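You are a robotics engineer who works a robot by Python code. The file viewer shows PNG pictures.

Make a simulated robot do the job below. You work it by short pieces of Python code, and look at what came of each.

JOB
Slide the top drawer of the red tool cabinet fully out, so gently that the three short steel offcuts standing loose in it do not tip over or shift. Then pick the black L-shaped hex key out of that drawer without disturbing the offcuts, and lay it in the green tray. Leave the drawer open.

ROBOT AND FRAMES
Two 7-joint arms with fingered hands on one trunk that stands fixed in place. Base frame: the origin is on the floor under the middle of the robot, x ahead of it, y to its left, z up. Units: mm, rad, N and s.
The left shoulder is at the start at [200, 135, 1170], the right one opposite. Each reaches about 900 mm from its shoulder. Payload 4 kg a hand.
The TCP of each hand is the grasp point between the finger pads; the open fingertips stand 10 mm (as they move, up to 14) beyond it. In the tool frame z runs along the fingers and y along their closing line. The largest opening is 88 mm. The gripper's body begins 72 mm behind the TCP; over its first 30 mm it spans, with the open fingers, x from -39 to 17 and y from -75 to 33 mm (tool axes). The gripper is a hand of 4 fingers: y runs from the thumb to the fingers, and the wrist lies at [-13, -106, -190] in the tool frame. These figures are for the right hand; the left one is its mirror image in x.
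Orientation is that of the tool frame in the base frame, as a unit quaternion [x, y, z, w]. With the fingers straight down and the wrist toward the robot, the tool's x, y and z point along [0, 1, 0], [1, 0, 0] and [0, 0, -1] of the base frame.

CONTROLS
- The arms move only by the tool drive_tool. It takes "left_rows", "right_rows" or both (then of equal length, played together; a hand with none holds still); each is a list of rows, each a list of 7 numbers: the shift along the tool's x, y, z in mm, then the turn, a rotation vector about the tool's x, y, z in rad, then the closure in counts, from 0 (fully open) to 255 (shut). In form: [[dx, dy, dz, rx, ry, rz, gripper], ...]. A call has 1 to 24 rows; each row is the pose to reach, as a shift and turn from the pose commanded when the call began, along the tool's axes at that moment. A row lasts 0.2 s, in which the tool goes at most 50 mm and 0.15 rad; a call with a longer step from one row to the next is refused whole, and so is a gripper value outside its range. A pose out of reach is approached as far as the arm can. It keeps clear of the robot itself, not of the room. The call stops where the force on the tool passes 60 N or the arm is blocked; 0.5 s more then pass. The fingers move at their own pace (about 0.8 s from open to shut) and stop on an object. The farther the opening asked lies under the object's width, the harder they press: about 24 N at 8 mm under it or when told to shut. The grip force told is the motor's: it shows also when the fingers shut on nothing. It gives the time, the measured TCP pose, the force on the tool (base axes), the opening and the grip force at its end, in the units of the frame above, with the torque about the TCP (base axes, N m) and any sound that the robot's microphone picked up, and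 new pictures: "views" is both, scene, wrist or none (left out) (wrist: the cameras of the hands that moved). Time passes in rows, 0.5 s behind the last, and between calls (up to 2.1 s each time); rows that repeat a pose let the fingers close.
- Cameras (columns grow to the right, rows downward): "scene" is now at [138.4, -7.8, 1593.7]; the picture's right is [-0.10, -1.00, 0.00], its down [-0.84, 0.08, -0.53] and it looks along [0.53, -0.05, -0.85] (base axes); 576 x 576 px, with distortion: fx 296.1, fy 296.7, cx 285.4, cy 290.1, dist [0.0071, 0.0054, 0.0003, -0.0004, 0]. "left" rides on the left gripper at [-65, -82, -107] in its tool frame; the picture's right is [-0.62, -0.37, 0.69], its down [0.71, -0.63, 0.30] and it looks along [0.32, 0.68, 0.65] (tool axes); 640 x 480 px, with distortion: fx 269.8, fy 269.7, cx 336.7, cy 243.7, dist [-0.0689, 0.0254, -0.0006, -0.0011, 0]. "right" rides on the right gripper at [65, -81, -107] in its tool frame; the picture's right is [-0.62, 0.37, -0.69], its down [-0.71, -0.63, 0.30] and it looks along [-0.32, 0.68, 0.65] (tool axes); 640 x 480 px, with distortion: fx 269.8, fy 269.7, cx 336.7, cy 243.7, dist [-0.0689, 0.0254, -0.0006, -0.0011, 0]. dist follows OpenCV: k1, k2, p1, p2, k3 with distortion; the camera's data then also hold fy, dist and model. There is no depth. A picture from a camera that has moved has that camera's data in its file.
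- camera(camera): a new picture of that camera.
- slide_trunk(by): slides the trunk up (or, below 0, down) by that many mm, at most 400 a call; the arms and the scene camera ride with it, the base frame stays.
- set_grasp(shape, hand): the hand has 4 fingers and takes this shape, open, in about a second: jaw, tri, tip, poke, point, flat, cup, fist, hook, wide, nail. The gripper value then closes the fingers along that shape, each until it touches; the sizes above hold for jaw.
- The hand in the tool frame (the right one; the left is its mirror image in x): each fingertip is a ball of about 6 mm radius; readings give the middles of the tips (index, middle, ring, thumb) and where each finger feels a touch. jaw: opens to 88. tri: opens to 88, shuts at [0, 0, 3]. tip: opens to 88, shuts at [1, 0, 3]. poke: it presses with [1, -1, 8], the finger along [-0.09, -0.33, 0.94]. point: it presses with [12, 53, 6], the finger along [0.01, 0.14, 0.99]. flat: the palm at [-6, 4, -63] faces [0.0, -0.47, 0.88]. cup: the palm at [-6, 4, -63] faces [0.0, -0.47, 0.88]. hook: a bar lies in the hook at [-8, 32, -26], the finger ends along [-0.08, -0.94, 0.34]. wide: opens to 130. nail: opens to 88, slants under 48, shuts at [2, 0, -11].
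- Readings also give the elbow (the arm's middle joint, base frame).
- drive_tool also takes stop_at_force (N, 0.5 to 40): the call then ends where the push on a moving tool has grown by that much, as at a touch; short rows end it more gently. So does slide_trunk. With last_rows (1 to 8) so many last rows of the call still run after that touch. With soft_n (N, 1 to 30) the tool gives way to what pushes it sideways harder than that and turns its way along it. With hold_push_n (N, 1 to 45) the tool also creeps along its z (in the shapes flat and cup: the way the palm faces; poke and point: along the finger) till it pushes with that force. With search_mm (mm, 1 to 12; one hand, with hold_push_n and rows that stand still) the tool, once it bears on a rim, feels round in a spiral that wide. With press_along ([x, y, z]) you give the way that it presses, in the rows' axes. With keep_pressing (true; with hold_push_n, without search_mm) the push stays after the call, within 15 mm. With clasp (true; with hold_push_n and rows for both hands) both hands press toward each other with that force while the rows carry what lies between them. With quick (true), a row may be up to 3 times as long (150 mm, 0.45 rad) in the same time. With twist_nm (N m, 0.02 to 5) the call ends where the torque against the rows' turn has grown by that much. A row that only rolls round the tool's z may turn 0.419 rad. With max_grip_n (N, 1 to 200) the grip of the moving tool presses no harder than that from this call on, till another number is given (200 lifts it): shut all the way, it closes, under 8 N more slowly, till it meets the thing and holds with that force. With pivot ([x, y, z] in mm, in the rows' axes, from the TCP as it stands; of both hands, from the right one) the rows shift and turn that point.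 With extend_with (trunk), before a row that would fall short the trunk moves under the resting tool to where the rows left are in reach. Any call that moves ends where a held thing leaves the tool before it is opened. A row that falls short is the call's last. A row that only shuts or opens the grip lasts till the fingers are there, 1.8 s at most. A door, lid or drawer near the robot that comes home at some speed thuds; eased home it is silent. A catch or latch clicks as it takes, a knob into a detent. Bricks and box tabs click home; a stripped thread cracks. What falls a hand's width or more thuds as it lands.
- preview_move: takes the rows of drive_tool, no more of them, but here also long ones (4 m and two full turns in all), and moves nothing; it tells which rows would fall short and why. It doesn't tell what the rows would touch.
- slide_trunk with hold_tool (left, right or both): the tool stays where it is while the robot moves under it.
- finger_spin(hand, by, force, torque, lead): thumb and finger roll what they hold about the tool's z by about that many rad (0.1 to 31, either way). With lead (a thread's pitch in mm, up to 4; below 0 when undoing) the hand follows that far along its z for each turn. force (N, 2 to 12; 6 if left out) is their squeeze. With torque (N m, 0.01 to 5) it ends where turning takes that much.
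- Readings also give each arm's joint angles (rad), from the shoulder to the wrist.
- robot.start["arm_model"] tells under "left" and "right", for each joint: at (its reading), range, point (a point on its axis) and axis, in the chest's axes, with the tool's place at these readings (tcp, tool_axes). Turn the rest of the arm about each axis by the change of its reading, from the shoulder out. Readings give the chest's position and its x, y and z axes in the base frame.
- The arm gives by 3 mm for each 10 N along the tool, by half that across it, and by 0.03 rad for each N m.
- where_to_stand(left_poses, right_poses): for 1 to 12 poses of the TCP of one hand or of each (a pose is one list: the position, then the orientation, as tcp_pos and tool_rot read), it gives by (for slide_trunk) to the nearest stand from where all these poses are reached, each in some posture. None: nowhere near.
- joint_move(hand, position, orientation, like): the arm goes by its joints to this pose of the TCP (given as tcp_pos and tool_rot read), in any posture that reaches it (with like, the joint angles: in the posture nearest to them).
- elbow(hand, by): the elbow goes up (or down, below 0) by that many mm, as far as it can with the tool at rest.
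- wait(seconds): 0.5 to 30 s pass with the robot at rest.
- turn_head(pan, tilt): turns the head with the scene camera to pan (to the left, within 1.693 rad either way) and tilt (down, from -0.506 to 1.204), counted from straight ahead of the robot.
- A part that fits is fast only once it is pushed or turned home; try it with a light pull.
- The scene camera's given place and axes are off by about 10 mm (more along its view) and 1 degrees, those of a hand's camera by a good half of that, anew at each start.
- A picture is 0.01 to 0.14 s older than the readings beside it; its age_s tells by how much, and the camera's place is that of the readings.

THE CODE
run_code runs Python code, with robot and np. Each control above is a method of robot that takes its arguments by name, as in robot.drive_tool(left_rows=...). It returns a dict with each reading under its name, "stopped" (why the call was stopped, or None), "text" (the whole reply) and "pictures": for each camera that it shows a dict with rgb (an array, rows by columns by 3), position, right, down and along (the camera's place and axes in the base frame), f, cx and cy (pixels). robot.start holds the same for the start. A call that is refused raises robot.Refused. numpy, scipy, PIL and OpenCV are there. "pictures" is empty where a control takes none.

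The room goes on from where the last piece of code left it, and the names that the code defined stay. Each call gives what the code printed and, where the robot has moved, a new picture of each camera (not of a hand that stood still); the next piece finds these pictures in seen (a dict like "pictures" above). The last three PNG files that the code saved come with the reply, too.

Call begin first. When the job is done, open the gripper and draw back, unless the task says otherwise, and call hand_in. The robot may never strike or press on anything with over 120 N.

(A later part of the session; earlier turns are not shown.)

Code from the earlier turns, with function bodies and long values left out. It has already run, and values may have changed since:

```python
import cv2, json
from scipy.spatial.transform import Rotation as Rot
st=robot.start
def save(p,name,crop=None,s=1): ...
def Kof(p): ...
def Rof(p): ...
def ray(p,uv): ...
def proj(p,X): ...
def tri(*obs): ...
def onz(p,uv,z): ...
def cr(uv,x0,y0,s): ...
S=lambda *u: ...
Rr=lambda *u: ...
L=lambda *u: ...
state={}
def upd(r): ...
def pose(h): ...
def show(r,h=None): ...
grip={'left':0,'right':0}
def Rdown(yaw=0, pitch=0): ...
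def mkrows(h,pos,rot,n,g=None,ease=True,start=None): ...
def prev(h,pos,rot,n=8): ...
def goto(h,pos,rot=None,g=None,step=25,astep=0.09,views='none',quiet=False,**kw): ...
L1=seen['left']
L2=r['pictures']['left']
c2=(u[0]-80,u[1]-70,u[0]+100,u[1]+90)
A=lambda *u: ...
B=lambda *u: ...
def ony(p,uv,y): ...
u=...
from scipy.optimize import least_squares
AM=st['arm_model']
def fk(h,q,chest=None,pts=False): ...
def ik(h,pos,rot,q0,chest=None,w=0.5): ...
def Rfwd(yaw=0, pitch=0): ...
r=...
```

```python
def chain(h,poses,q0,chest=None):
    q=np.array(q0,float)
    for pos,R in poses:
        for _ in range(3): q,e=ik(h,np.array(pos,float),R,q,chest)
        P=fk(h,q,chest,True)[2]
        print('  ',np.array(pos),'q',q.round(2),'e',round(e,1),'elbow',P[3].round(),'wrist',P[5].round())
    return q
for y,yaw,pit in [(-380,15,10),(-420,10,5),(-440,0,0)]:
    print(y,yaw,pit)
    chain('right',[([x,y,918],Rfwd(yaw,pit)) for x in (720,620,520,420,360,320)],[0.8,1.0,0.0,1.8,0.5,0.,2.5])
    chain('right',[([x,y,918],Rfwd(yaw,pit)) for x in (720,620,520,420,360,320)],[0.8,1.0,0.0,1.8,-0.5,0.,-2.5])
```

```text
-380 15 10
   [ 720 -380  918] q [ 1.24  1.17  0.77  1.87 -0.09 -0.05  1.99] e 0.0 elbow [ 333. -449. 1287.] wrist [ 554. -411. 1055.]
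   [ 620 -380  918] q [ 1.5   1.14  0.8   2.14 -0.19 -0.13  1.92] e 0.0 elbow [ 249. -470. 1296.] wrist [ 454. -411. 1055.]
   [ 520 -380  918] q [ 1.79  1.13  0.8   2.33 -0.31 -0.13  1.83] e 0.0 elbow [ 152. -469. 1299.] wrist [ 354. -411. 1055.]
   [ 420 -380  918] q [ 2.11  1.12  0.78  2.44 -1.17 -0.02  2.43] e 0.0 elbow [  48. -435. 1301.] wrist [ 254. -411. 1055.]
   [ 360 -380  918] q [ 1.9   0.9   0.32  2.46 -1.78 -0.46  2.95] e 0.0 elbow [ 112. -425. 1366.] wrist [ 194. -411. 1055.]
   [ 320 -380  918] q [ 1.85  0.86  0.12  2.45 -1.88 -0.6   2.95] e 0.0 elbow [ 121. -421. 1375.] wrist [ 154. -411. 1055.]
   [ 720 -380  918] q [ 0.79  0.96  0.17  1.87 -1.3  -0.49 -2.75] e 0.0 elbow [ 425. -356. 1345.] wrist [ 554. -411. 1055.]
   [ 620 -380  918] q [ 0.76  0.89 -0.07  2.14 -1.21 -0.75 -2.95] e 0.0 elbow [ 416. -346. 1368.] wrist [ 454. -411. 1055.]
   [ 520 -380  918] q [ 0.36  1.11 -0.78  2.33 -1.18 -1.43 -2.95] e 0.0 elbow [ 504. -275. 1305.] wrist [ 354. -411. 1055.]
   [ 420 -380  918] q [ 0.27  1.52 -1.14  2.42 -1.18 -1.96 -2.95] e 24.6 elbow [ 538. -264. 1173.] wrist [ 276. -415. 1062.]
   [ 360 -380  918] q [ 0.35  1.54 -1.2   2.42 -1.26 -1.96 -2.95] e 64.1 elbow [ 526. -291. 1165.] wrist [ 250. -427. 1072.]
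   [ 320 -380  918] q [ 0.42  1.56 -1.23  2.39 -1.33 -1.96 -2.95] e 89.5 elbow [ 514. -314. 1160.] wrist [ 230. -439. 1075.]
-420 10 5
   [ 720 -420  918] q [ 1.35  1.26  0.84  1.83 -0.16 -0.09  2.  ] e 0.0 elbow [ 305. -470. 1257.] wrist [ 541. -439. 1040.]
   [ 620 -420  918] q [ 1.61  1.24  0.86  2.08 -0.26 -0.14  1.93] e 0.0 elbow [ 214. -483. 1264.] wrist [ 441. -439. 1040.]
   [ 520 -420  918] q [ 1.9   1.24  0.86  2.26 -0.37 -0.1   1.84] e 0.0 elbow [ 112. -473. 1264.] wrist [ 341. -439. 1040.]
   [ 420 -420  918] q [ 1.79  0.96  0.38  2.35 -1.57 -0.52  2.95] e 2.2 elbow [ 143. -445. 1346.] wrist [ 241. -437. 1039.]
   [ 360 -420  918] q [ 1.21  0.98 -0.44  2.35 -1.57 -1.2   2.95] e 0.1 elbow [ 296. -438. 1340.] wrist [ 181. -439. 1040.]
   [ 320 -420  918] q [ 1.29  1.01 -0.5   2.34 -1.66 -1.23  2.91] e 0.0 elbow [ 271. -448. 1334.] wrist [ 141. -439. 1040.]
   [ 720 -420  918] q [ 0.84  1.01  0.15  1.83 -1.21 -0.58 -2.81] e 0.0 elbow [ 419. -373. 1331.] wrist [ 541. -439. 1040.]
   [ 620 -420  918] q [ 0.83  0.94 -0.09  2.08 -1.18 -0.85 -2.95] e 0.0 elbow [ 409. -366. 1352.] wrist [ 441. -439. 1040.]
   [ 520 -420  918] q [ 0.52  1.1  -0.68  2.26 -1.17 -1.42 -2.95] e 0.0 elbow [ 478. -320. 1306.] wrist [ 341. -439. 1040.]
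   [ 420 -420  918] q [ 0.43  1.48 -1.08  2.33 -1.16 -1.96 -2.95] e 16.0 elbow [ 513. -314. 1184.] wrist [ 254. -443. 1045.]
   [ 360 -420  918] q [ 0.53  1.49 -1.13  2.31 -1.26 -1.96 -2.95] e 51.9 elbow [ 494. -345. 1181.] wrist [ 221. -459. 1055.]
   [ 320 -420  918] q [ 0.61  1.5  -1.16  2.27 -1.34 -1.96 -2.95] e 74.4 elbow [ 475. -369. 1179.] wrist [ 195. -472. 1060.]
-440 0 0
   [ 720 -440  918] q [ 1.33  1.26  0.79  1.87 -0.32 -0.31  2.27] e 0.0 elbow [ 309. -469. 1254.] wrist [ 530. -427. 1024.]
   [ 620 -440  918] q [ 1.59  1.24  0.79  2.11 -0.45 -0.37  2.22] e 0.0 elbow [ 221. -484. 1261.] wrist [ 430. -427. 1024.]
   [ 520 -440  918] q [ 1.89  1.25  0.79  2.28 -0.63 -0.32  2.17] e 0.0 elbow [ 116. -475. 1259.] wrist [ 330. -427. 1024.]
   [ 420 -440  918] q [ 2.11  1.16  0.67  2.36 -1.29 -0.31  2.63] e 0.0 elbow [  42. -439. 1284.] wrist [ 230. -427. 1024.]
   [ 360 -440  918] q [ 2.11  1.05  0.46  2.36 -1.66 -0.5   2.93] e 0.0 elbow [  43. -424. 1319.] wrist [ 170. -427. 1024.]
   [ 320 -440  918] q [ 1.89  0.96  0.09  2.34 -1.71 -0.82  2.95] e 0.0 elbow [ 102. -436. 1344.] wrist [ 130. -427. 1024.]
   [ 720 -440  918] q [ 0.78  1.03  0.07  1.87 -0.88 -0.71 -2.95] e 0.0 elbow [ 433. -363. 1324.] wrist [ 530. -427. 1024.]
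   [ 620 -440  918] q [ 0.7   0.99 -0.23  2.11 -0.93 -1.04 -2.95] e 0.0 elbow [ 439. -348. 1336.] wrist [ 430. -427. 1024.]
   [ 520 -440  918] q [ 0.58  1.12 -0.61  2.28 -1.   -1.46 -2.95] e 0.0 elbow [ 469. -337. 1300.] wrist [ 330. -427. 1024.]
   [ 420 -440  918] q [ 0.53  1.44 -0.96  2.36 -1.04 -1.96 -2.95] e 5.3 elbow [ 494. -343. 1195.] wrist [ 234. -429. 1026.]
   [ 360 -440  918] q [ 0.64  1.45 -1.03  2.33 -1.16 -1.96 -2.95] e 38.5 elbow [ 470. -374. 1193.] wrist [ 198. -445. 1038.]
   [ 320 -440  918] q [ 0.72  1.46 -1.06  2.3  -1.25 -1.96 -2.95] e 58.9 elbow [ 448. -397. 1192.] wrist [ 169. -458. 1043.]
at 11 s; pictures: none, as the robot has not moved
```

```python
for cz in (1250,1300):
  for y,yaw,pit in [(-350,15,5),(-400,10,0),(-420,0,0)]:
    print(cz,y,yaw,pit)
    chain('right',[([x,y,918],Rfwd(yaw,pit)) for x in (720,620,520,420,360,320)],[1.0,1.3,0.5,1.8,-0.5,-0.6,2.2],chest=[200.6,0.7,cz])
```

```text
1250 -350 15 5
   [ 720 -350  918] q [ 1.19  1.39  0.7   1.83 -0.56 -0.26  2.32] e 0.0 elbow [ 353. -460. 1289.] wrist [ 543. -384. 1040.]
   [ 620 -350  918] q [ 1.4   1.35  0.63  2.09 -0.66 -0.37  2.25] e 0.0 elbow [ 283. -483. 1301.] wrist [ 443. -384. 1040.]
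   [ 520 -350  918] q [ 1.64  1.34  0.55  2.27 -0.83 -0.4   2.19] e 0.0 elbow [ 194. -493. 1304.] wrist [ 343. -384. 1040.]
   [ 420 -350  918] q [ 1.98  1.34  0.5   2.36 -1.12 -0.28  2.18] e 0.0 elbow [  74. -471. 1300.] wrist [ 243. -384. 1040.]
   [ 360 -350  918] q [ 2.05  1.27  0.35  2.37 -1.58 -0.35  2.52] e 0.0 elbow [  49. -456. 1324.] wrist [ 183. -384. 1040.]
   [ 320 -350  918] q [ 2.05  1.22  0.23  2.35 -1.79 -0.46  2.65] e 0.0 elbow [  44. -450. 1339.] wrist [ 143. -384. 1040.]
1250 -400 10 0
   [ 720 -400  918] q [ 1.32  1.49  0.78  1.75 -0.65 -0.24  2.32] e 0.0 elbow [ 313. -478. 1254.] wrist [ 531. -421. 1024.]
   [ 620 -400  918] q [ 1.55  1.46  0.72  2.   -0.76 -0.31  2.26] e 0.0 elbow [ 230. -495. 1264.] wrist [ 431. -421. 1024.]
   [ 520 -400  918] q [ 1.84  1.46  0.68  2.16 -0.94 -0.26  2.21] e 0.0 elbow [ 125. -489. 1262.] wrist [ 331. -421. 1024.]
   [ 420 -400  918] q [ 1.99  1.35  0.49  2.23 -1.55 -0.36  2.66] e 0.0 elbow [  67. -469. 1297.] wrist [ 231. -421. 1024.]
   [ 360 -400  918] q [ 2.03  1.28  0.33  2.24 -1.79 -0.5   2.82] e 0.0 elbow [  54. -458. 1321.] wrist [ 171. -421. 1024.]
   [ 320 -400  918] q [ 2.05  1.24  0.23  2.22 -1.92 -0.59  2.88] e 0.0 elbow [  44. -451. 1332.] wrist [ 131. -421. 1024.]
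1250 -420 0 0
   [ 720 -420  918] q [ 1.22  1.41  0.65  1.79 -0.5  -0.44  2.41] e 0.0 elbow [ 344. -465. 1280.] wrist [ 530. -407. 1024.]
   [ 620 -420  918] q [ 1.44  1.38  0.6   2.03 -0.64 -0.54  2.37] e 0.0 elbow [ 268. -488. 1290.] wrist [ 430. -407. 1024.]
   [ 520 -420  918] q [ 1.68  1.36  0.53  2.19 -0.85 -0.56  2.35] e 0.0 elbow [ 178. -493. 1294.] wrist [ 330. -407. 1024.]
   [ 420 -420  918] q [ 1.94  1.33  0.43  2.27 -1.2  -0.52  2.45] e 0.0 elbow [  84. -474. 1303.] wrist [ 230. -407. 1024.]
   [ 360 -420  918] q [ 2.04  1.29  0.33  2.27 -1.49 -0.55  2.62] e 0.0 elbow [  48. -457. 1317.] wrist [ 170. -407. 1024.]
   [ 320 -420  918] q [ 2.08  1.25  0.24  2.25 -1.67 -0.61  2.73] e 0.0 elbow [  34. -447. 1328.] wrist [ 130. -407. 1024.]
1300 -350 15 5
   [ 720 -350  918] q [ 1.19  1.52  0.68  1.73 -0.62 -0.26  2.31] e 0.0 elbow [ 356. -461. 1291.] wrist [ 543. -384. 1040.]
   [ 620 -350  918] q [ 1.38  1.48  0.59  1.98 -0.72 -0.38  2.24] e 0.0 elbow [ 287. -486. 1302.] wrist [ 443. -384. 1040.]
   [ 520 -350  918] q [ 1.62  1.47  0.5   2.16 -0.89 -0.41  2.18] e 0.0 elbow [ 200. -497. 1306.] wrist [ 343. -384. 1040.]
   [ 420 -350  918] q [ 1.91  1.46  0.41  2.24 -1.21 -0.34  2.23] e 0.0 elbow [  93. -481. 1308.] wrist [ 243. -384. 1040.]
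   [ 360 -350  918] q [ 1.99  1.4   0.28  2.25 -1.55 -0.4   2.46] e 0.0 elbow [  62. -469. 1326.] wrist [ 183. -384. 1040.]
   [ 320 -350  918] q [ 2.01  1.36  0.17  2.24 -1.73 -0.49  2.57] e 0.0 elbow [  53. -464. 1339.] wrist [ 143. -384. 1040.]
1300 -400 10 0
   [ 720 -400  918] q [ 1.32  1.63  0.78  1.64 -0.73 -0.22  2.3 ] e 0.0 elbow [ 312. -475. 1253.] wrist [ 531. -421. 1024.]
   [ 620 -400  918] q [ 1.55  1.59  0.7   1.89 -0.83 -0.29  2.24] e 0.0 elbow [ 229. -493. 1264.] wrist [ 431. -421. 1024.]
   [ 520 -400  918] q [ 1.84  1.6   0.64  2.04 -1.02 -0.25  2.21] e 0.0 elbow [ 125. -487. 1262.] wrist [ 331. -421. 1024.]
   [ 420 -400  918] q [ 1.96  1.48  0.43  2.12 -1.57 -0.39  2.63] e 0.0 elbow [  77. -475. 1301.] wrist [ 231. -421. 1024.]
   [ 360 -400  918] q [ 1.99  1.41  0.28  2.12 -1.78 -0.52  2.76] e 0.0 elbow [  60. -468. 1322.] wrist [ 171. -421. 1024.]
   [ 320 -400  918] q [ 2.02  1.38  0.19  2.1  -1.89 -0.61  2.82] e 0.0 elbow [  49. -462. 1332.] wrist [ 131. -421. 1024.]
1300 -420 0 0
   [ 720 -420  918] q [ 1.21  1.54  0.64  1.68 -0.58 -0.44  2.42] e 0.0 elbow [ 346. -465. 1282.] wrist [ 530. -407. 1024.]
   [ 620 -420  918] q [ 1.42  1.51  0.57  1.92 -0.71 -0.55  2.37] e 0.0 elbow [ 272. -489. 1292.] wrist [ 430. -407. 1024.]
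   [ 520 -420  918] q [ 1.65  1.49  0.47  2.08 -0.92 -0.58  2.36] e 0.0 elbow [ 187. -496. 1298.] wrist [ 330. -407. 1024.]
   [ 420 -420  918] q [ 1.87  1.45  0.35  2.15 -1.24 -0.59  2.47] e 0.0 elbow [ 104. -484. 1310.] wrist [ 230. -407. 1024.]
   [ 360 -420  918] q [ 1.96  1.41  0.24  2.15 -1.48 -0.63  2.6 ] e 0.0 elbow [  69. -472. 1323.] wrist [ 170. -407. 1024.]
   [ 320 -420  918] q [ 2.01  1.39  0.16  2.13 -1.62 -0.68  2.68] e 0.0 elbow [  52. -464. 1331.] wrist [ 130. -407. 1024.]
at 11 s; pictures: none, as the robot has not moved
```

```python
r=upd(robot.slide_trunk(by=80)); print(r['chest position'])
q,e=ik('right',np.array([520,-380,1080.]),Rfwd(0,0),np.array([1.5,1.0,0.5,2.2,-0.8,-0.55,2.35])); print(q,e)
r=robot.joint_move(hand='right',position=[520,-380,1080],orientation=[float(v) for v in Rfwd(0,0).as_quat()],like=[float(v) for v in q]); upd(r); print(r['text'])
```

```text
[202.4, -0.2, 1248.3]
[ 1.355  0.71   0.31   2.516 -0.997 -0.777  2.952] 8.137129186522015
time_s: 18.5
left_tcp_pos: [642.1, 149.6, 1160.6]
left_tool_rot: [0.866, 0.5, 0.0, 0.0]
left_force: [0.4, -0.7, 0.0]
left_wrist_torque: [-0.01, 0.0, -0.02]
left_gripper_width: 87.8
left_grasp_force: 0.0
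left_shape: jaw
left_fingertips: [[-6.1, 49.6, 1.4], [8.9, 50.1, 2.5], [23.1, 50.6, 0.4], [0.0, -50.0, 1.1]]
left_joint angles: [0.834, 0.375, 0.719, 2.199, 0.841, 0.236, -1.518]
left_elbow: [322.2, 236.7, 1575.1]
right_tcp_pos: [519.2, -379.7, 1080.6]
right_tool_rot: [-0.5, 0.499, -0.499, 0.502]
right_force: [0.0, 0.4, -0.7]
right_wrist_torque: [-0.02, -0.02, -0.02]
right_gripper_width: 87.9
right_grasp_force: 0.1
right_shape: jaw
right_fingertips: [[5.3, 48.5, 3.0], [-9.3, 50.0, 2.8], [-22.8, 50.2, -0.2], [-0.3, -50.6, 0.7]]
right_joint angles: [1.386, 0.71, 0.346, 2.545, -0.949, -0.778, 2.897]
right_elbow: [260.6, -389.8, 1502.5]
trunk travel left (down, up): [-705.0, 65.0]
chest position: [202.3, -0.4, 1248.6]
chest axes: [[1.0, 0.0, -0.0012], [0.0, 1.0, 0.0002], [0.0012, -0.0002, 1.0]]
head pan, tilt: [-0.251, 0.852]
at 19 s; pictures: scene, right, left
```

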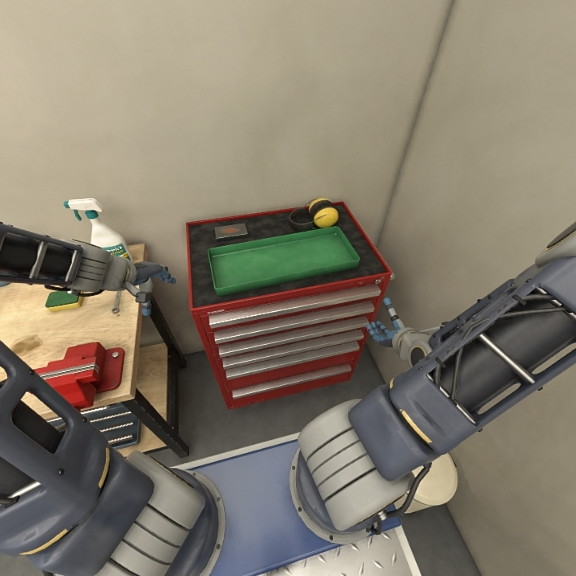

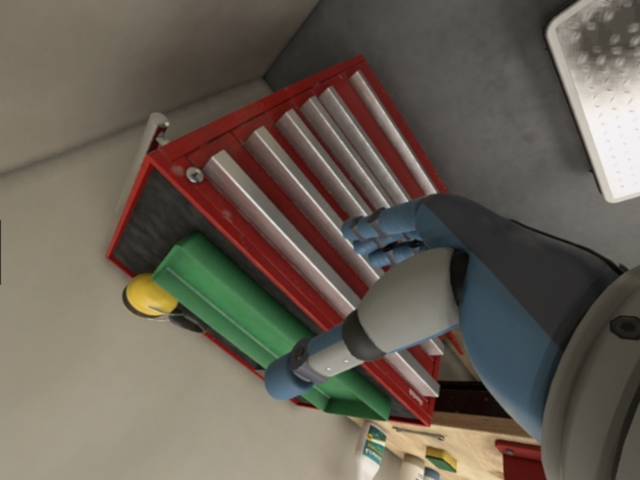

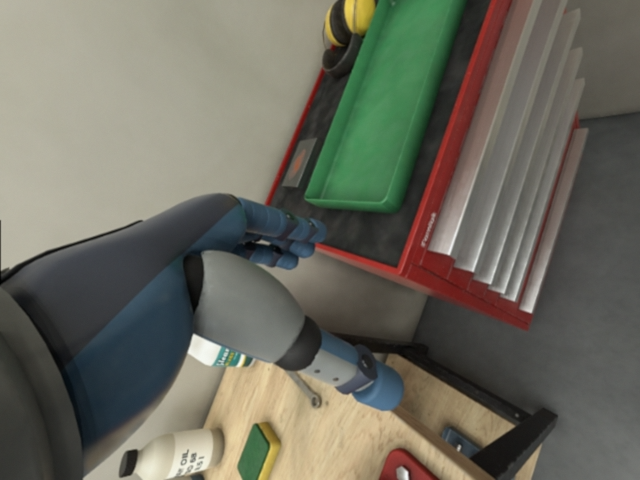

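```python
R1=seen['right']; S1=seen['scene']
r=goto('right',[620,-380,918],Rfwd(0,0),views='wrist'); R2=r['pictures']['right']
prev('right',[720,-380,918],Rfwd(0,0))
prev('right',[310,-380,918],Rfwd(0,0),n=16)
save(R1,'a.png',(150,110,310,250),6)
print(proj(R2,[[707,-495,929],[739,-495,929]]))
u=proj(R2,[720,-495,920])[0].astype(int); c2=(max(0,u[0]-80),max(0,u[1]-70),u[0]+100,u[1]+90); print(c2)
save(R2,'b.png',c2,6)
```

```text
t 20.6 stopped None
  right tcp_pos=[619.6, -381.3, 916.0] tool_rot=[0.5, -0.5, 0.503, -0.497] force=[-0.5, 0.1, 0.3] wrist_torque=[0.01, -0.03, -0.02] gripper_width=87.9 grasp_force=0.0
  q [1.171, 1.278, 0.379, 2.126, -0.644, -0.812, 2.587] elbow [350.2, -455.5, 1322.1]
every row is in reach
right fingertips at the last pose, as now bent (base frame): [[723.0, -384.0, 870.0], [724.0, -370.0, 869.0], [721.0, -356.0, 869.0], [722.0, -380.0, 969.0]]
every row is in reach
right fingertips at the last pose, as now bent (base frame): [[313.0, -385.0, 871.0], [314.0, -371.0, 870.0], [311.0, -357.0, 870.0], [312.0, -381.0, 970.0]]
[[106.575 211.412]
 [101.644 229.508]]
(np.int64(37), np.int64(141), np.int64(217), np.int64(301))
at 21 s; pictures: scene, right, a.png, b.png
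```

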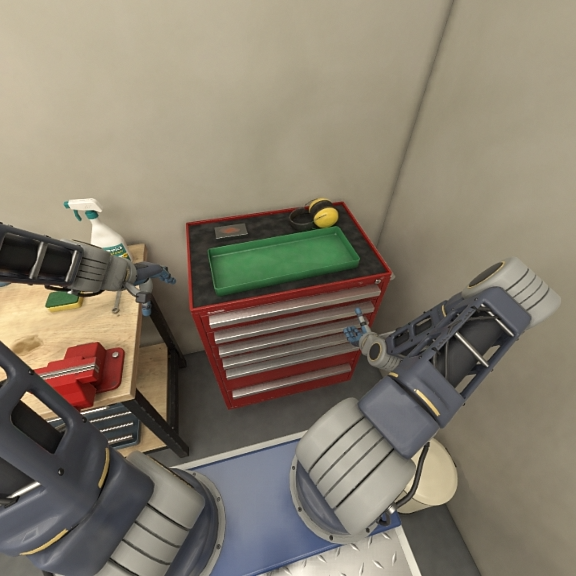

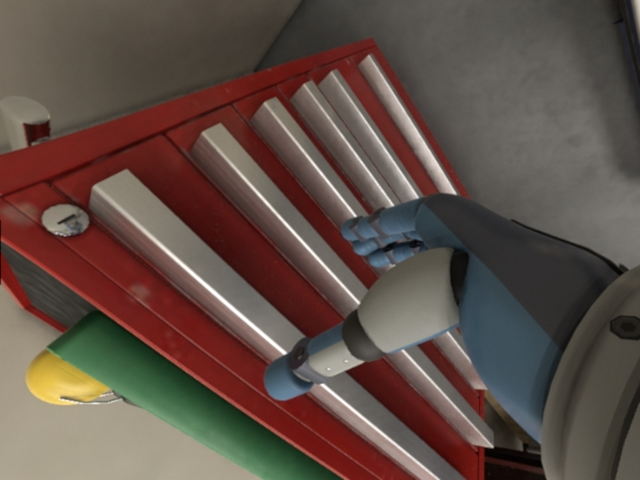

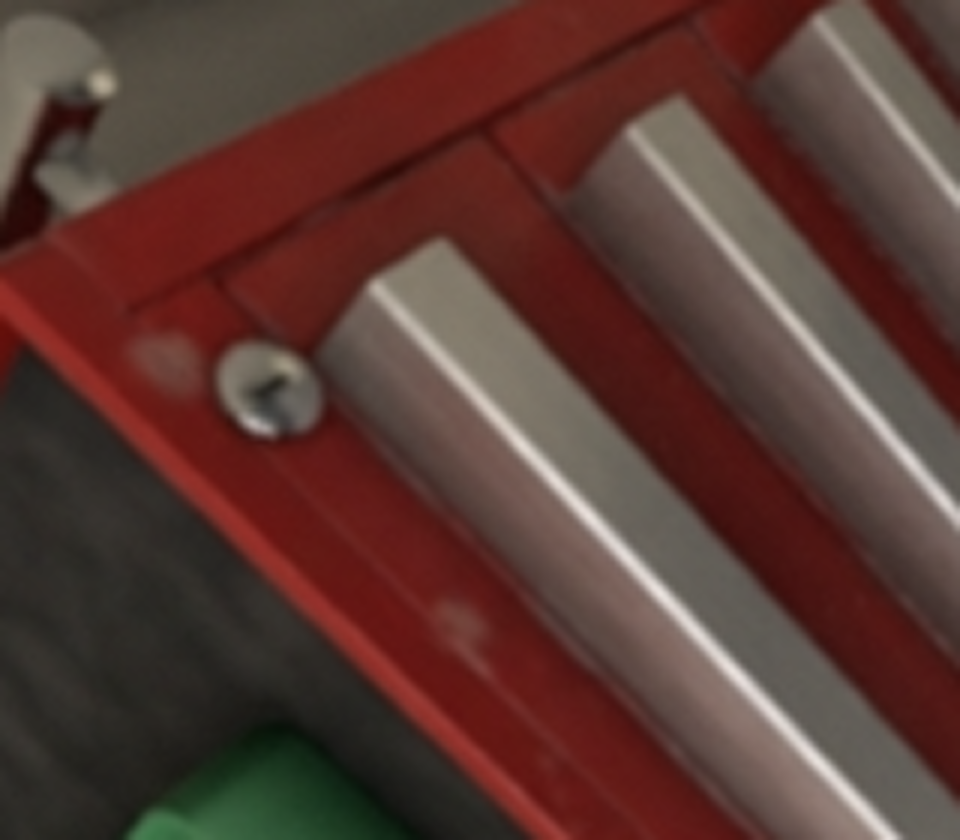

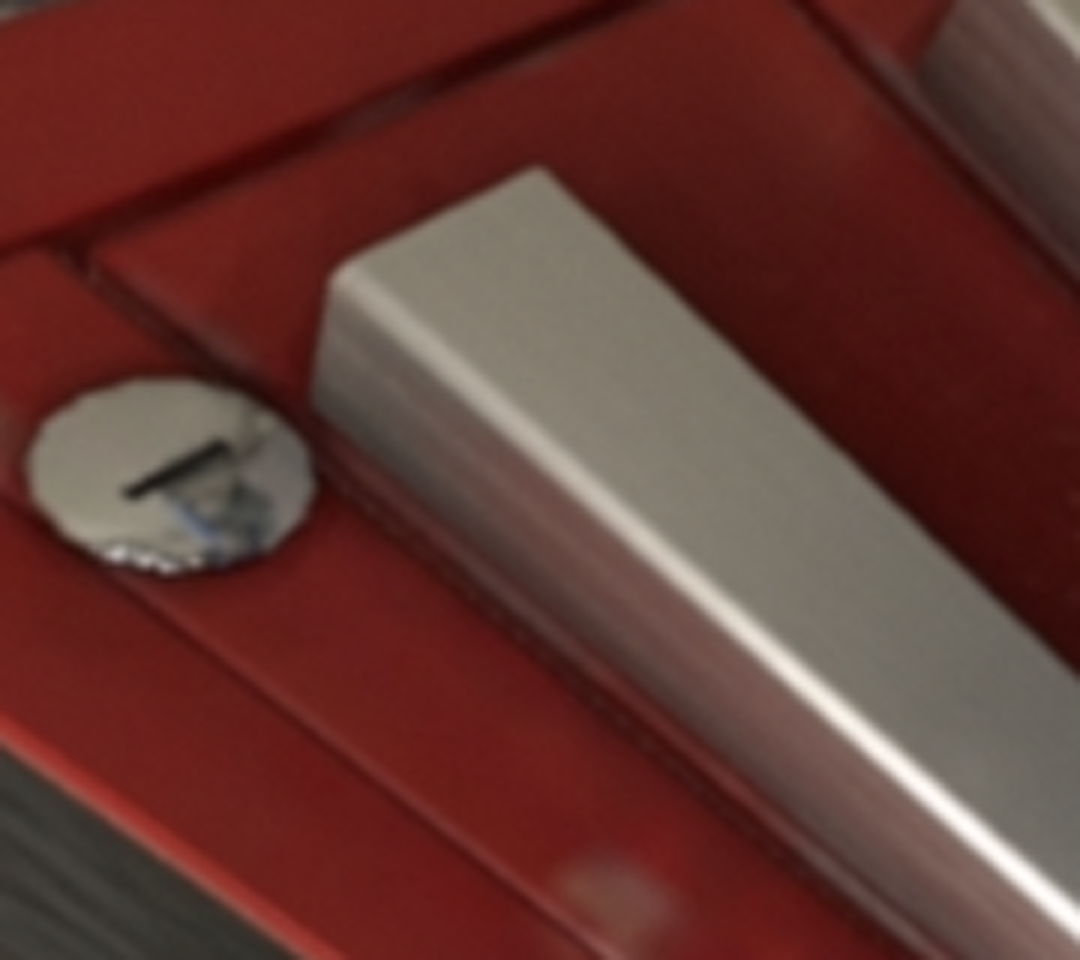

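```python
A=lambda *u:(R1,cr(u,150,110,6)); B=lambda *u:(R2,cr(u,37,141,6))
print('corner',tri(A(371,284),B(337,270),Rr(835,762)))
print('root',tri(A(320,355),B(314,400),Rr(850,732)))
print('lip bottom',tri(A(441,236),B(538,165),Rr(815,768)))
print('corner',tri(A(371,284),B(337,270)))
print('root',tri(A(320,355),B(314,400)))
print('lip bottom',tri(A(441,236),B(538,165)))
print('lock',tri(A(270,390),B(175,470)))
# left end as the right camera sees it
print(proj(R1,[[706.8,70.5,929.1],[706.3,71,907],[738,71,930]]))
save(R1,'a.png',(380,320,480,440),8)
```

```text
corner (array([ 714.9, -513.2,  918. ]), [2.4, 2.1, 1.7])
root (array([ 745.7, -512.7,  918.9]), [3.2, 2.2, 1.9])
lip bottom (array([ 714.2, -513.9,  894.1]), [2.2, 1.9, 1.5])
corner (array([ 704.1, -510.9,  923.8]), [0.4, 0.4])
root (array([ 732. , -509.9,  925.4]), [0.7, 0.7])
lip bottom (array([ 703.5, -511.5,  901.1]), [0.7, 0.7])
lock (array([ 734.4, -510.4,  939.2]), [0.1, 0.1])
[[437.333 400.14 ]
 [439.049 389.343]
 [423.289 399.691]]
at 21 s; pictures: a.png
```

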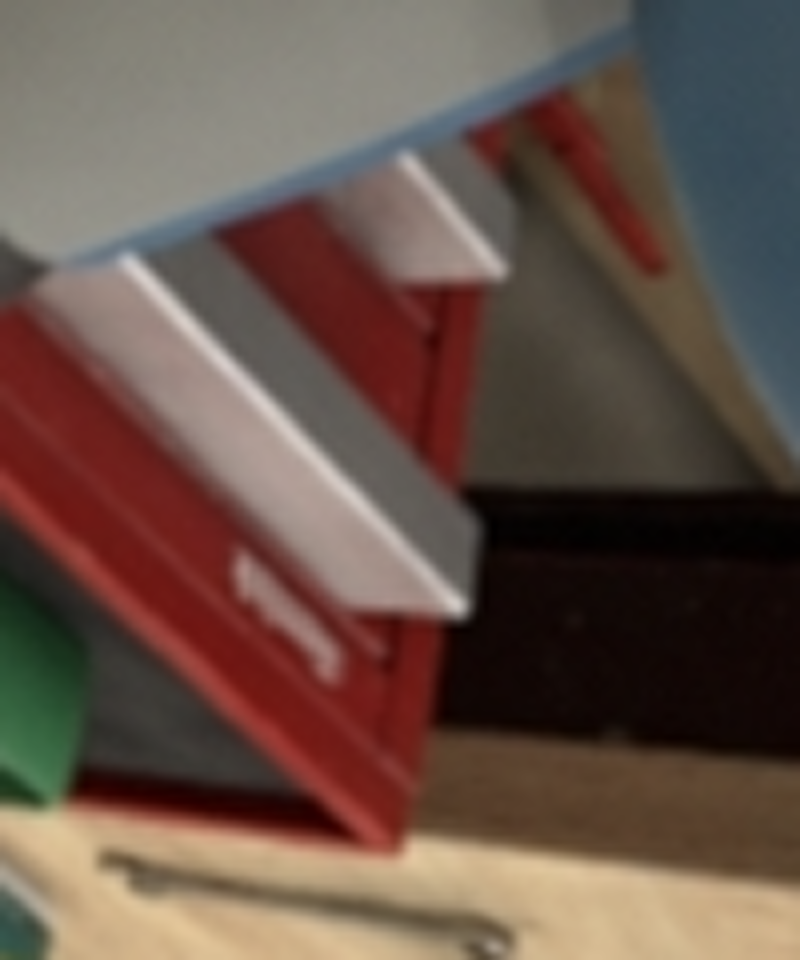

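```python
def setg(h,g,n=2,views='none',**kw):
    grip[h]=g
    a={h+'_rows':[[0,0,0,0,0,0,g]]*n}
    if views!='none': a['views']=views
    return upd(robot.drive_tool(**a,**kw))
ims=[]
for g in (60,100,140,180,210,255,100):
    r=setg('right',g,views='wrist'); print(g,r['right_gripper_width'],r['right_fingertips'],r['right_grasp_force'])
    if g in (100,180,255): ims.append(r['pictures']['right']['rgb'][150:420,220:520])
save(np.hstack(ims[:3]),'a.png',s=1.8)
print(r['text'])
```

```text
60 67.5 [[5.0, 40.3, 2.3], [-8.7, 39.9, 2.6], [-23.0, 40.0, -0.4], [0.4, -39.8, 2.7]] 0.2
100 53.5 [[4.5, 32.8, 3.5], [-9.3, 33.0, 3.6], [-22.9, 33.3, 0.9], [0.5, -33.2, 3.3]] 0.1
140 39.1 [[4.5, 25.5, 4.2], [-9.5, 25.8, 3.8], [-23.7, 25.6, 0.3], [0.1, -24.8, 1.5]] 0.1
180 24.3 [[4.7, 18.4, 4.1], [-8.5, 19.0, 4.0], [-23.2, 20.2, -0.3], [0.0, -17.1, 1.5]] 0.0
210 16.0 [[4.6, 12.9, 3.2], [-8.6, 14.3, 3.0], [-22.8, 14.2, 0.5], [0.0, -13.0, 1.8]] 0.1
255 0.1 [[5.7, 1.0, 3.1], [-9.1, 2.4, 2.8], [-23.1, 4.0, -0.5], [-2.0, -0.3, -0.3]] 23.9
100 53.7 [[4.9, 32.0, 3.3], [-10.2, 32.2, 2.9], [-23.5, 32.7, 1.3], [-0.2, -32.8, 3.2]] 0.1
time_s: 29.5
left_tcp_pos: [642.1, 149.5, 1160.5]
left_tool_rot: [0.866, 0.5, 0.0, 0.0]
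left_force: [-0.2, -0.2, 0.4]
left_mean force: [-0.06, 0.19, -0.04]
left_wrist_torque: [0.02, 0.02, 0.0]
left_gripper_width: 87.8
left_grasp_force: 0.0
left_shape: jaw
left_fingertips: [[-6.1, 49.6, 1.4], [8.9, 50.1, 2.5], [23.1, 50.6, 0.4], [0.0, -50.0, 1.1]]
left_joint angles: [0.836, 0.377, 0.721, 2.199, 0.841, 0.232, -1.522]
left_elbow: [322.2, 236.7, 1575.1]
right_tcp_pos: [619.5, -381.5, 916.3]
right_tool_rot: [0.5, -0.5, 0.503, -0.497]
right_force: [0.7, 0.4, -0.2]
right_mean force: [0.17, -0.01, -0.18]
right_wrist_torque: [0.0, 0.01, 0.01]
right_gripper_width: 53.7
right_grasp_force: 0.1
right_shape: jaw
right_fingertips: [[4.9, 32.0, 3.3], [-10.2, 32.2, 2.9], [-23.5, 32.7, 1.3], [-0.2, -32.8, 3.2]]
right_joint angles: [1.171, 1.276, 0.379, 2.126, -0.644, -0.812, 2.587]
right_elbow: [353.4, -455.6, 1322.4]
right joints allow a turn about the tool's z of: [0.349, -1.571]
trunk travel left (down, up): [-705.0, 65.0]
chest position: [201.5, -0.2, 1250.2]
chest axes: [[1.0, 0.0, -0.0014], [0.0, 1.0, 0.0003], [0.0014, -0.0003, 1.0]]
head pan, tilt: [-0.251, 0.852]
at 30 s; pictures: scene, right, a.png
```

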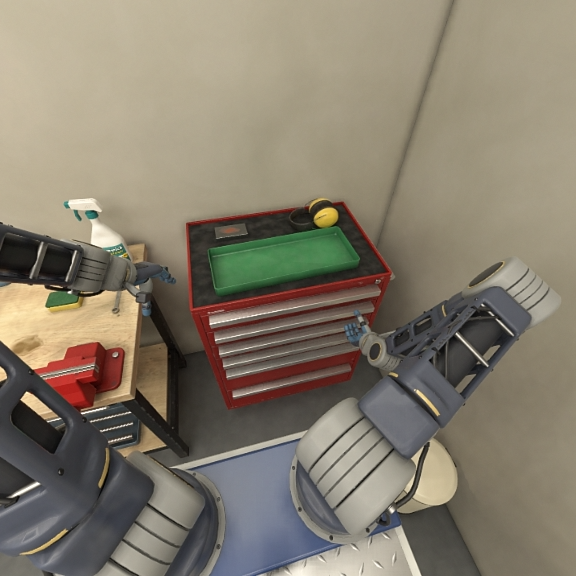

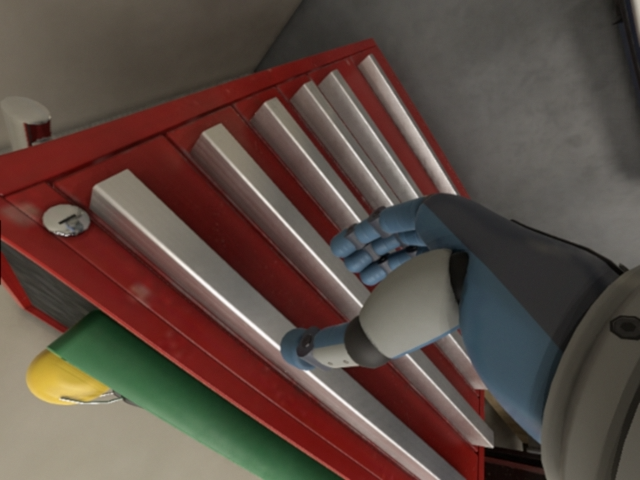

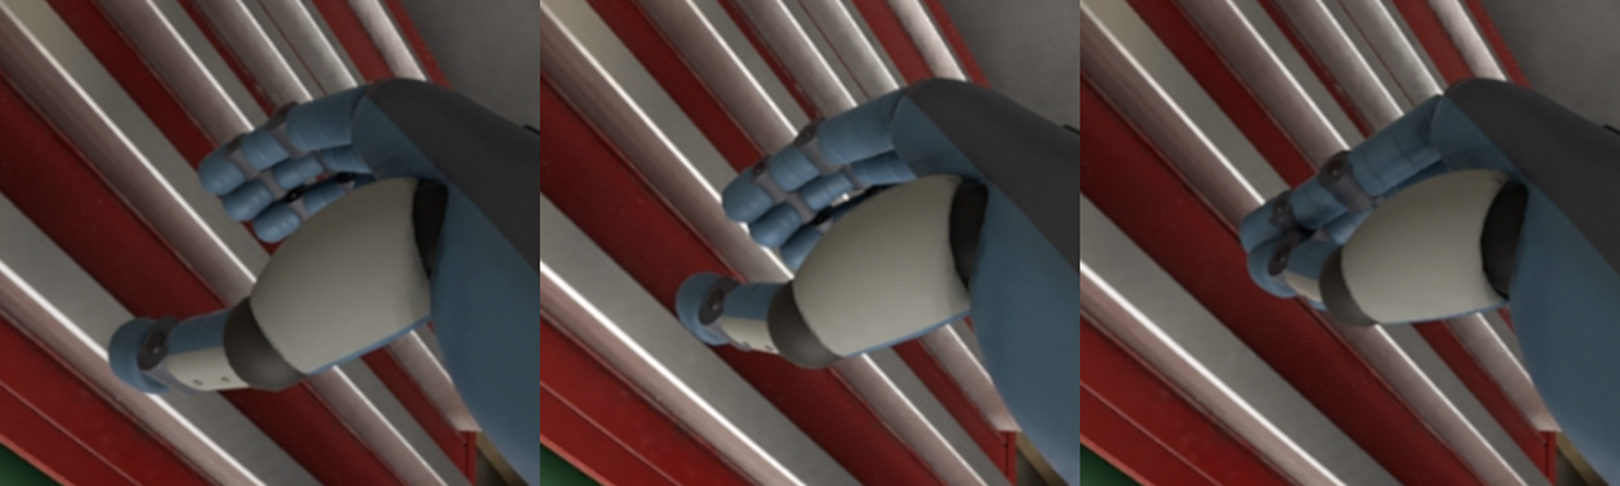

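```python
r=goto('left',[660,-90,1070],Rdown(-45))
r=goto('right',[690,-380,916],Rfwd(0,0),step=12)
r=robot.drive_tool(right_rows=mkrows('right',[735,-380,916],Rfwd(0,0),24,ease=False),stop_at_force=2.0); upd(r); print(r['text'])
```

```text
t 32.8 stopped None
  left tcp_pos=[657.8, -88.2, 1068.7] tool_rot=[0.924, 0.382, 0.001, -0.001] force=[-0.1, 0.4, 0.5] wrist_torque=[-0.02, 0.02, 0.01] gripper_width=87.8 grasp_force=0.0
  q [0.22, 0.723, 0.719, 2.063, 0.935, -0.159, -1.529] elbow [456.0, 168.3, 1498.4]
t 34.5 stopped None
  right tcp_pos=[690.3, -379.7, 916.9] tool_rot=[-0.499, 0.504, -0.498, 0.499] force=[0.4, 0.0, -0.7] wrist_torque=[0.01, 0.01, -0.03] gripper_width=53.8 grasp_force=0.1
  q [1.08, 1.302, 0.466, 1.962, -0.536, -0.675, 2.599] elbow [383.4, -439.8, 1316.0]
time_s: 39.3
left_tcp_pos: [658.6, -87.9, 1068.9]
left_tool_rot: [0.924, 0.382, 0.001, -0.001]
left_force: [0.0, 0.6, -0.3]
left_wrist_torque: [0.01, 0.01, 0.01]
left_gripper_width: 87.8
left_grasp_force: 0.1
left_shape: jaw
left_fingertips: [[-6.1, 49.6, 1.4], [8.9, 50.1, 2.5], [23.1, 50.6, 0.4], [0.0, -50.0, 1.1]]
left_joint angles: [0.218, 0.733, 0.716, 2.063, 0.883, -0.164, -1.485]
left_elbow: [460.7, 166.8, 1495.5]
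right_tcp_pos: [727.6, -378.6, 916.1]
right_tool_rot: [-0.5, 0.5, -0.498, 0.502]
right_force: [-0.7, -0.4, 0.5]
right_wrist_torque: [-0.01, 0.03, 0.01]
right_gripper_width: 53.8
right_grasp_force: 0.0
right_shape: jaw
right_fingertips: [[4.7, 33.0, 4.1], [-10.2, 32.2, 2.9], [-23.5, 32.7, 1.3], [-0.2, -32.8, 3.2]]
right_touch: [-, [-6.2, 32.4, 10.2], -, -]
right_joint angles: [1.033, 1.325, 0.499, 1.855, -0.51, -0.606, 2.609]
right_elbow: [397.4, -432.4, 1305.1]
right joints allow a turn about the tool's z of: [3.142, -2.967]
trunk travel left (down, up): [-705.0, 65.0]
chest position: [201.9, 0.5, 1250.9]
chest axes: [[1.0, 0.0, -0.0016], [0.0, 1.0, 0.0004], [0.0016, -0.0004, 1.0]]
head pan, tilt: [-0.251, 0.852]
stopped in row 22 (right hand): the force on the tool changed by as much as was asked; the commanded pose now lies on the row's line, as far along as the tool got
at 39 s; pictures: scene, right, left
```

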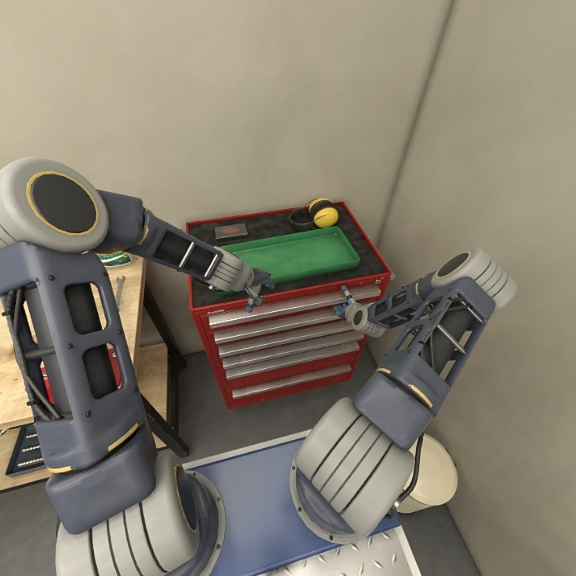

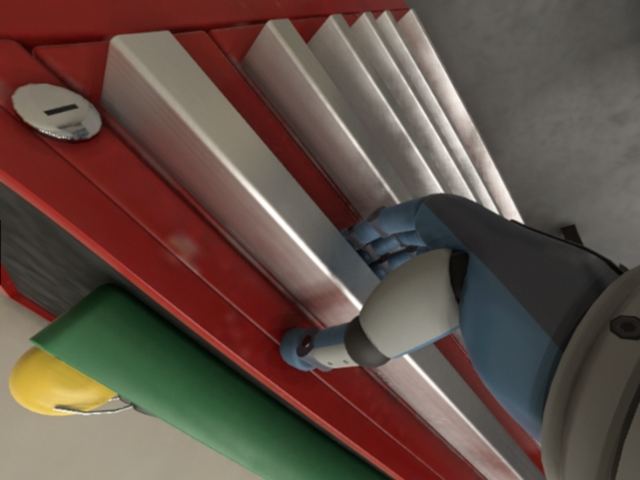

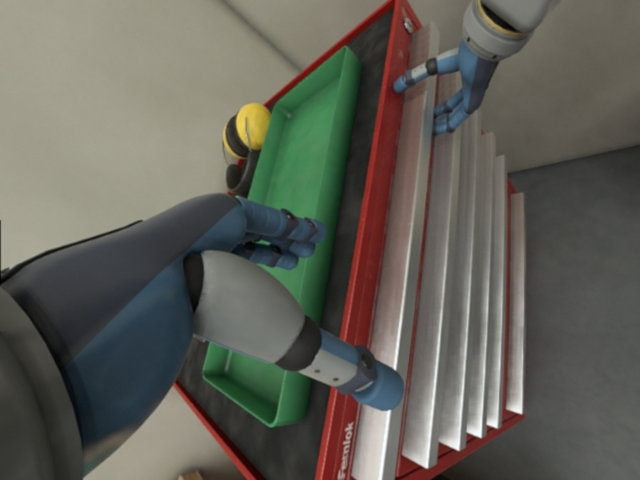

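```python
def full(r,h):
    upd(r); print('t',r['time_s'],'stopped:',r['stopped'])
    print('\n'.join(l for l in r['text'].split('\n') if l.startswith(h) or not any(l.startswith(s) for s in('left','right','time','trunk','chest','head'))))
r=goto('right',[723,-379,917],Rfwd(0,0),step=2)
rows=[[0,0,0,0,0,0,g] for g in (115,130,145,160,170,180,190,200,210,220,220,220)]
r=robot.drive_tool(right_rows=rows,max_grip_n=6); grip['right']=220; full(r,'right')
```

```text
t 40.3 stopped None
  right tcp_pos=[723.8, -379.5, 915.5] tool_rot=[0.5, -0.501, 0.501, -0.497] force=[-0.7, -0.8, 0.7] wrist_torque=[0.01, 0.0, -0.01] gripper_width=53.9 grasp_force=0.1
  q [1.03, 1.318, 0.49, 1.874, -0.49, -0.627, 2.597] elbow [399.1, -433.3, 1309.2]
t 44.5 stopped: None
right_tcp_pos: [722.8, -379.5, 917.7]
right_tool_rot: [0.5, -0.5, 0.502, -0.498]
right_force: [-0.1, 0.7, 4.3]
right_mean force: [-0.11, 0.01, 1.32]
right_wrist_torque: [0.04, -0.02, -0.03]
right_gripper_width: 16.7
right_grasp_force: 6.1
right_shape: jaw
right_fingertips: [[4.8, 9.8, 2.1], [-9.3, 13.9, 1.8], [-23.4, 9.4, 1.0], [-0.4, -13.8, 2.4]]
right_touch: [[6.4, 14.0, -16.2], -, -, [0.1, -9.9, 1.7]]
right_joint angles: [1.031, 1.314, 0.492, 1.876, -0.492, -0.627, 2.597]
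right_elbow: [397.8, -430.5, 1308.7]
right joints allow a turn about the tool's z of: [3.142, -2.967]
at 45 s; pictures: scene, right
```

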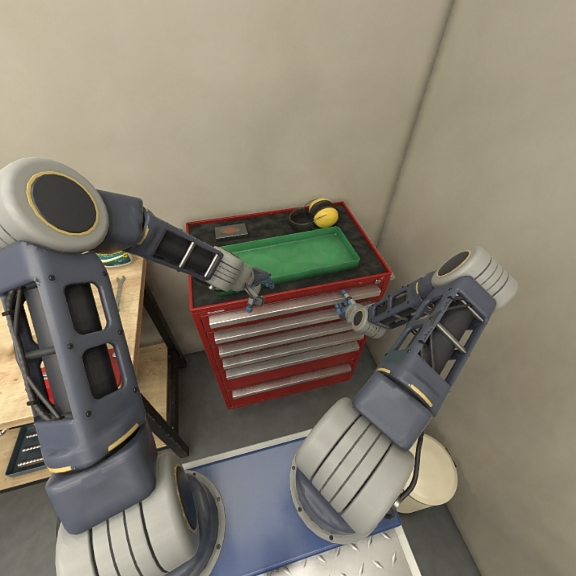

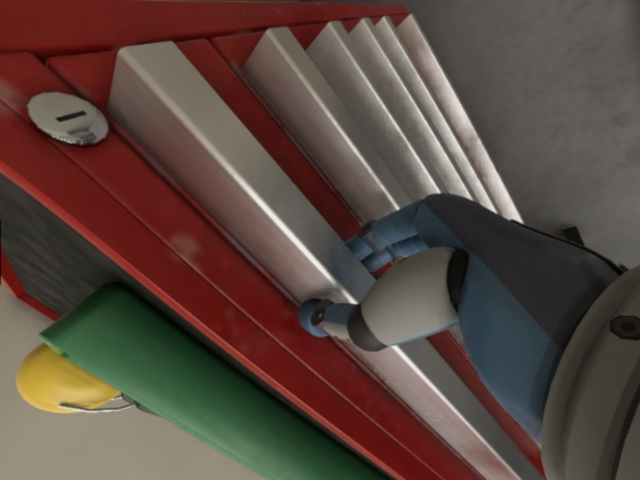

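```python
r=robot.drive_tool(right_rows=[[0,0,0,0,0,0,g] for g in (230,240,255,255,255,255)],max_grip_n=12); full(r,'right')
r=robot.drive_tool(right_rows=[[0,0,0,0,0,0,255]]*5,max_grip_n=22); grip['right']=255; full(r,'right')
```

```text
t 45.9 stopped: None
right_tcp_pos: [724.1, -380.1, 919.4]
right_tool_rot: [0.498, -0.497, 0.505, -0.499]
right_force: [-0.5, -0.3, 7.0]
right_mean force: [-0.17, 0.46, 5.69]
right_wrist_torque: [0.03, -0.15, -0.03]
right_gripper_width: 14.5
right_grasp_force: 11.8
right_shape: jaw
right_fingertips: [[5.7, 8.0, 1.2], [-8.9, 10.0, 1.2], [-22.5, 8.4, 0.7], [0.0, -13.7, 2.3]]
right_touch: [[6.8, 14.8, -15.6], -, -, [0.6, -8.4, 1.3]]
right_joint angles: [1.033, 1.318, 0.494, 1.876, -0.497, -0.634, 2.597]
right_elbow: [395.9, -433.8, 1306.1]
right joints allow a turn about the tool's z of: [3.142, -2.967]
t 47.0 stopped: None
right_tcp_pos: [724.5, -380.0, 919.8]
right_tool_rot: [0.496, -0.497, 0.505, -0.502]
right_force: [-0.3, 1.5, 7.4]
right_mean force: [0.22, 0.63, 6.97]
right_wrist_torque: [0.14, -0.34, -0.03]
right_gripper_width: 10.2
right_grasp_force: 22.1
right_shape: jaw
right_fingertips: [[6.1, 6.7, 2.6], [-8.0, 6.3, -0.6], [-22.5, 8.4, 0.7], [-0.3, -11.8, 2.1]]
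right_touch: [[7.7, 16.4, -16.3], -, -, [-1.1, -7.9, 2.5]]
right_joint angles: [1.038, 1.321, 0.497, 1.874, -0.504, -0.637, 2.599]
right_elbow: [398.6, -435.2, 1305.7]
right joints allow a turn about the tool's z of: [3.142, -2.967]
at 47 s; pictures: scene, right
```

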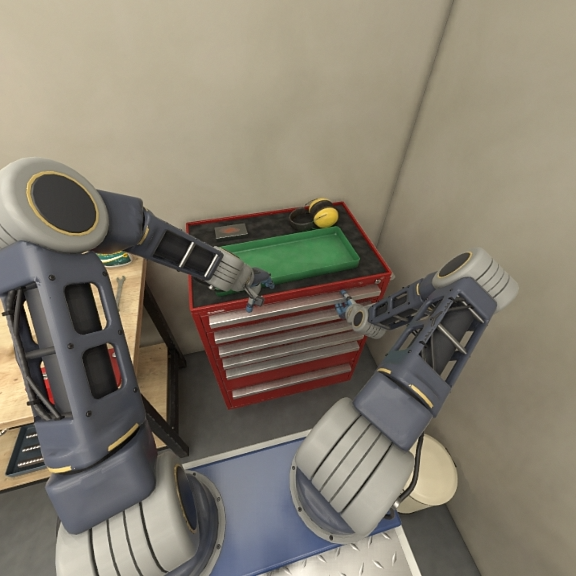

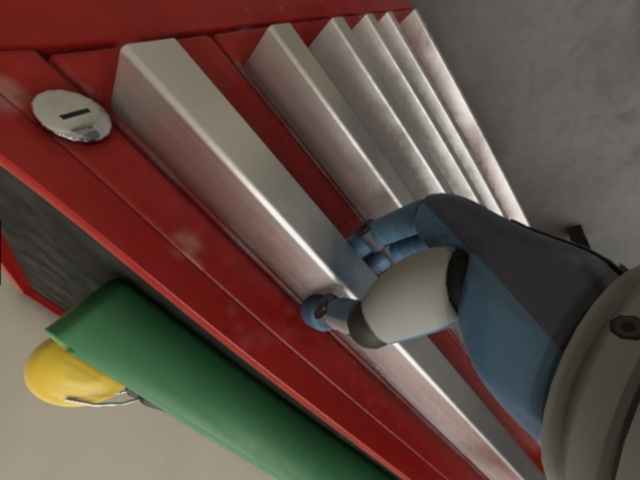

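```python
def brief(r,h):
    upd(r); print('t',r['time_s'],r[h+'_tcp_pos'],'F',r.get(h+'_mean force',r[h+'_force']),'T',r[h+'_wrist_torque'],'w',r[h+'_gripper_width'],r[h+'_grasp_force'],'|',r['stopped'],[ (k,v) for k,v in r.items() if 'sound' in k or 'heard' in k])
def nudge(h,d,n=4,hold=3,ease=True,**kw):
    # d in base axes, relative to the commanded pose
    R=pose(h)[1]; dt=R.inv().apply(np.array(d,float)); rows=[]
    for i in range(1,n+1):
        s=i/n
        if ease: s=0.5-0.5*np.cos(np.pi*s)
        rows.append([*(dt*s),0,0,0,grip[h]])
    rows+= [rows[-1]]*hold
    r=robot.drive_tool(**{h+'_rows':[[float(v) for v in x] for x in rows]},**kw); brief(r,h); return r
r=nudge('right',[0,0,2.5])
for i in range(4):
    r=nudge('right',[-1,0,0])
print(r['text'])
```

```text
t 48.5 [725.7, -379.9, 921.3] F [1.36, 1.75, 4.26] T [0.04, -0.44, 0.02] w 10.4 22.1 | None []
t 50.0 [725.6, -379.8, 921.4] F [2.44, 0.24, 3.98] T [0.05, -0.39, 0.02] w 10.4 21.9 | None []
t 51.5 [723.5, -381.2, 920.8] F [4.45, 0.78, 2.73] T [0.01, -0.38, -0.04] w 10.5 22.2 | None []
t 53.1 [723.3, -381.2, 920.8] F [5.01, 0.79, 3.06] T [0.03, -0.41, 0.01] w 10.5 22.2 | None []
t 54.6 [723.3, -379.4, 921.8] F [7.01, -1.16, -0.17] T [-0.05, -0.42, 0.03] w 10.5 21.9 | None []
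time_s: 54.6
left_tcp_pos: [658.6, -88.0, 1069.0]
left_tool_rot: [0.924, 0.382, 0.001, -0.001]
left_force: [0.7, 0.3, -0.4]
left_mean force: [0.25, -0.05, 0.02]
left_wrist_torque: [-0.01, 0.02, 0.01]
left_gripper_width: 87.8
left_grasp_force: 0.0
left_shape: jaw
left_fingertips: [[-6.1, 49.6, 1.4], [8.9, 50.1, 2.5], [23.1, 50.6, 0.4], [0.0, -50.0, 1.1]]
left_joint angles: [0.218, 0.733, 0.716, 2.063, 0.883, -0.166, -1.485]
left_elbow: [459.5, 168.9, 1499.3]
right_tcp_pos: [723.3, -379.4, 921.8]
right_tool_rot: [0.496, -0.496, 0.507, -0.501]
right_force: [6.8, -0.4, -0.2]
right_mean force: [7.01, -1.16, -0.17]
right_wrist_torque: [-0.05, -0.42, 0.03]
right_gripper_width: 10.5
right_grasp_force: 21.9
right_shape: jaw
right_fingertips: [[3.2, 8.3, 1.9], [-8.0, 6.3, -0.6], [-23.0, 8.2, 0.3], [-0.5, -9.7, 0.4]]
right_touch: [[5.1, 16.6, -17.5], -, [-24.4, 16.3, -16.6], [0.7, -6.4, 0.4]]
right_joint angles: [1.042, 1.316, 0.497, 1.883, -0.504, -0.642, 2.594]
right_elbow: [395.1, -434.4, 1305.9]
right joints allow a turn about the tool's z of: [3.142, -2.967]
trunk travel left (down, up): [-705.0, 65.0]
chest position: [202.2, 0.4, 1250.8]
chest axes: [[1.0, 0.0, -0.0018], [0.0, 1.0, 0.0005], [0.0018, -0.0005, 1.0]]
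head pan, tilt: [-0.251, 0.852]
at 55 s; pictures: scene, right
```

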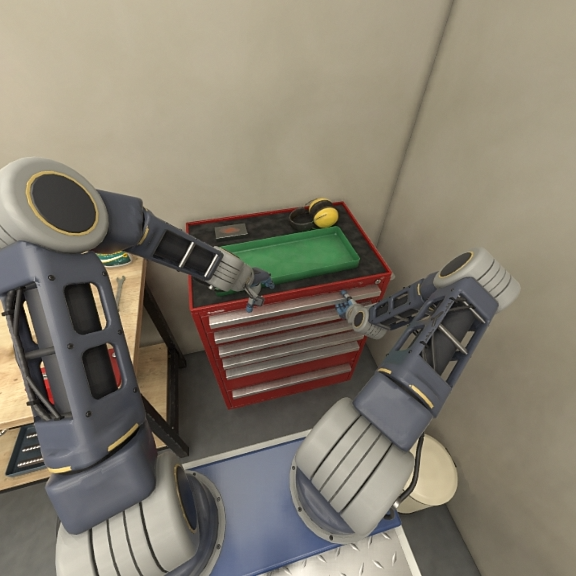

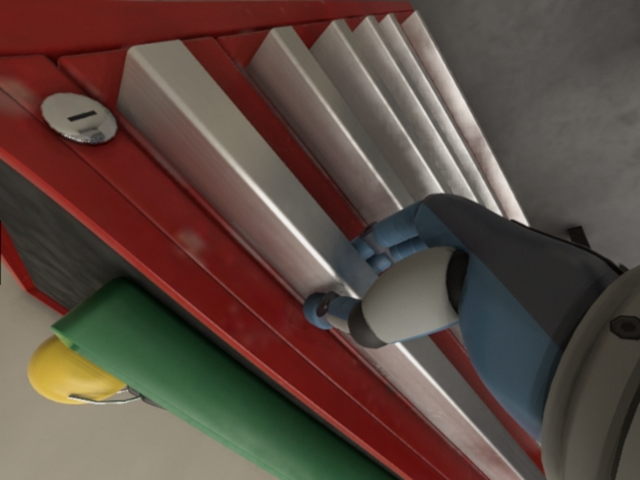

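```python
def cam(c):
    r=robot.camera(camera=c); return r['pictures'][c]
def strip(p,y,z,xs):
    uv=proj(p,[[x,y,z] for x in xs]).astype(np.float32)
    return cv2.remap(p['rgb'].astype(np.float32),uv[None,:,0],uv[None,:,1],cv2.INTER_LINEAR)[0]
def edge(p,x0,x1):
    xs=np.arange(x0,x1,0.25); s=np.mean([strip(p,y,928,xs).mean(1) for y in np.arange(-220,-120,4)],0)
    return xs[np.argmax(cv2.GaussianBlur(s[None],(0,0),2)[0])]
Lc=cam('left'); print(edge(Lc,690,725), edge(seen['left'],690,725) if 'left' in seen else None)
for i in range(5):
    r=nudge('right',[-1,0,0]); print('   edge',edge(cam('left'),690,725))
    if r['right_mean force'][0]>16: break
```

```text
709.75 709.75
t 56.1 [723.2, -379.7, 921.6] F [7.41, -0.09, 1.34] T [0.01, -0.4, 0.01] w 10.5 22.4 | None []
   edge 709.75
t 57.6 [721.9, -381.1, 920.6] F [9.04, -0.39, 0.75] T [0.03, -0.37, 0.01] w 10.8 21.8 | None []
   edge 709.25
t 59.1 [720.6, -380.2, 922.2] F [10.25, -1.2, 0.59] T [0.0, -0.45, 0.04] w 10.8 22.6 | None []
   edge 708.5
t 60.6 [720.5, -380.4, 920.8] F [10.77, -1.06, 0.25] T [0.0, -0.4, -0.01] w 10.8 21.3 | None []
   edge 708.0
t 62.1 [720.1, -381.5, 920.5] F [10.85, -1.19, 1.15] T [-0.01, -0.45, -0.01] w 10.8 22.0 | None []
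   edge 707.25
at 62 s; pictures: scene, right
```

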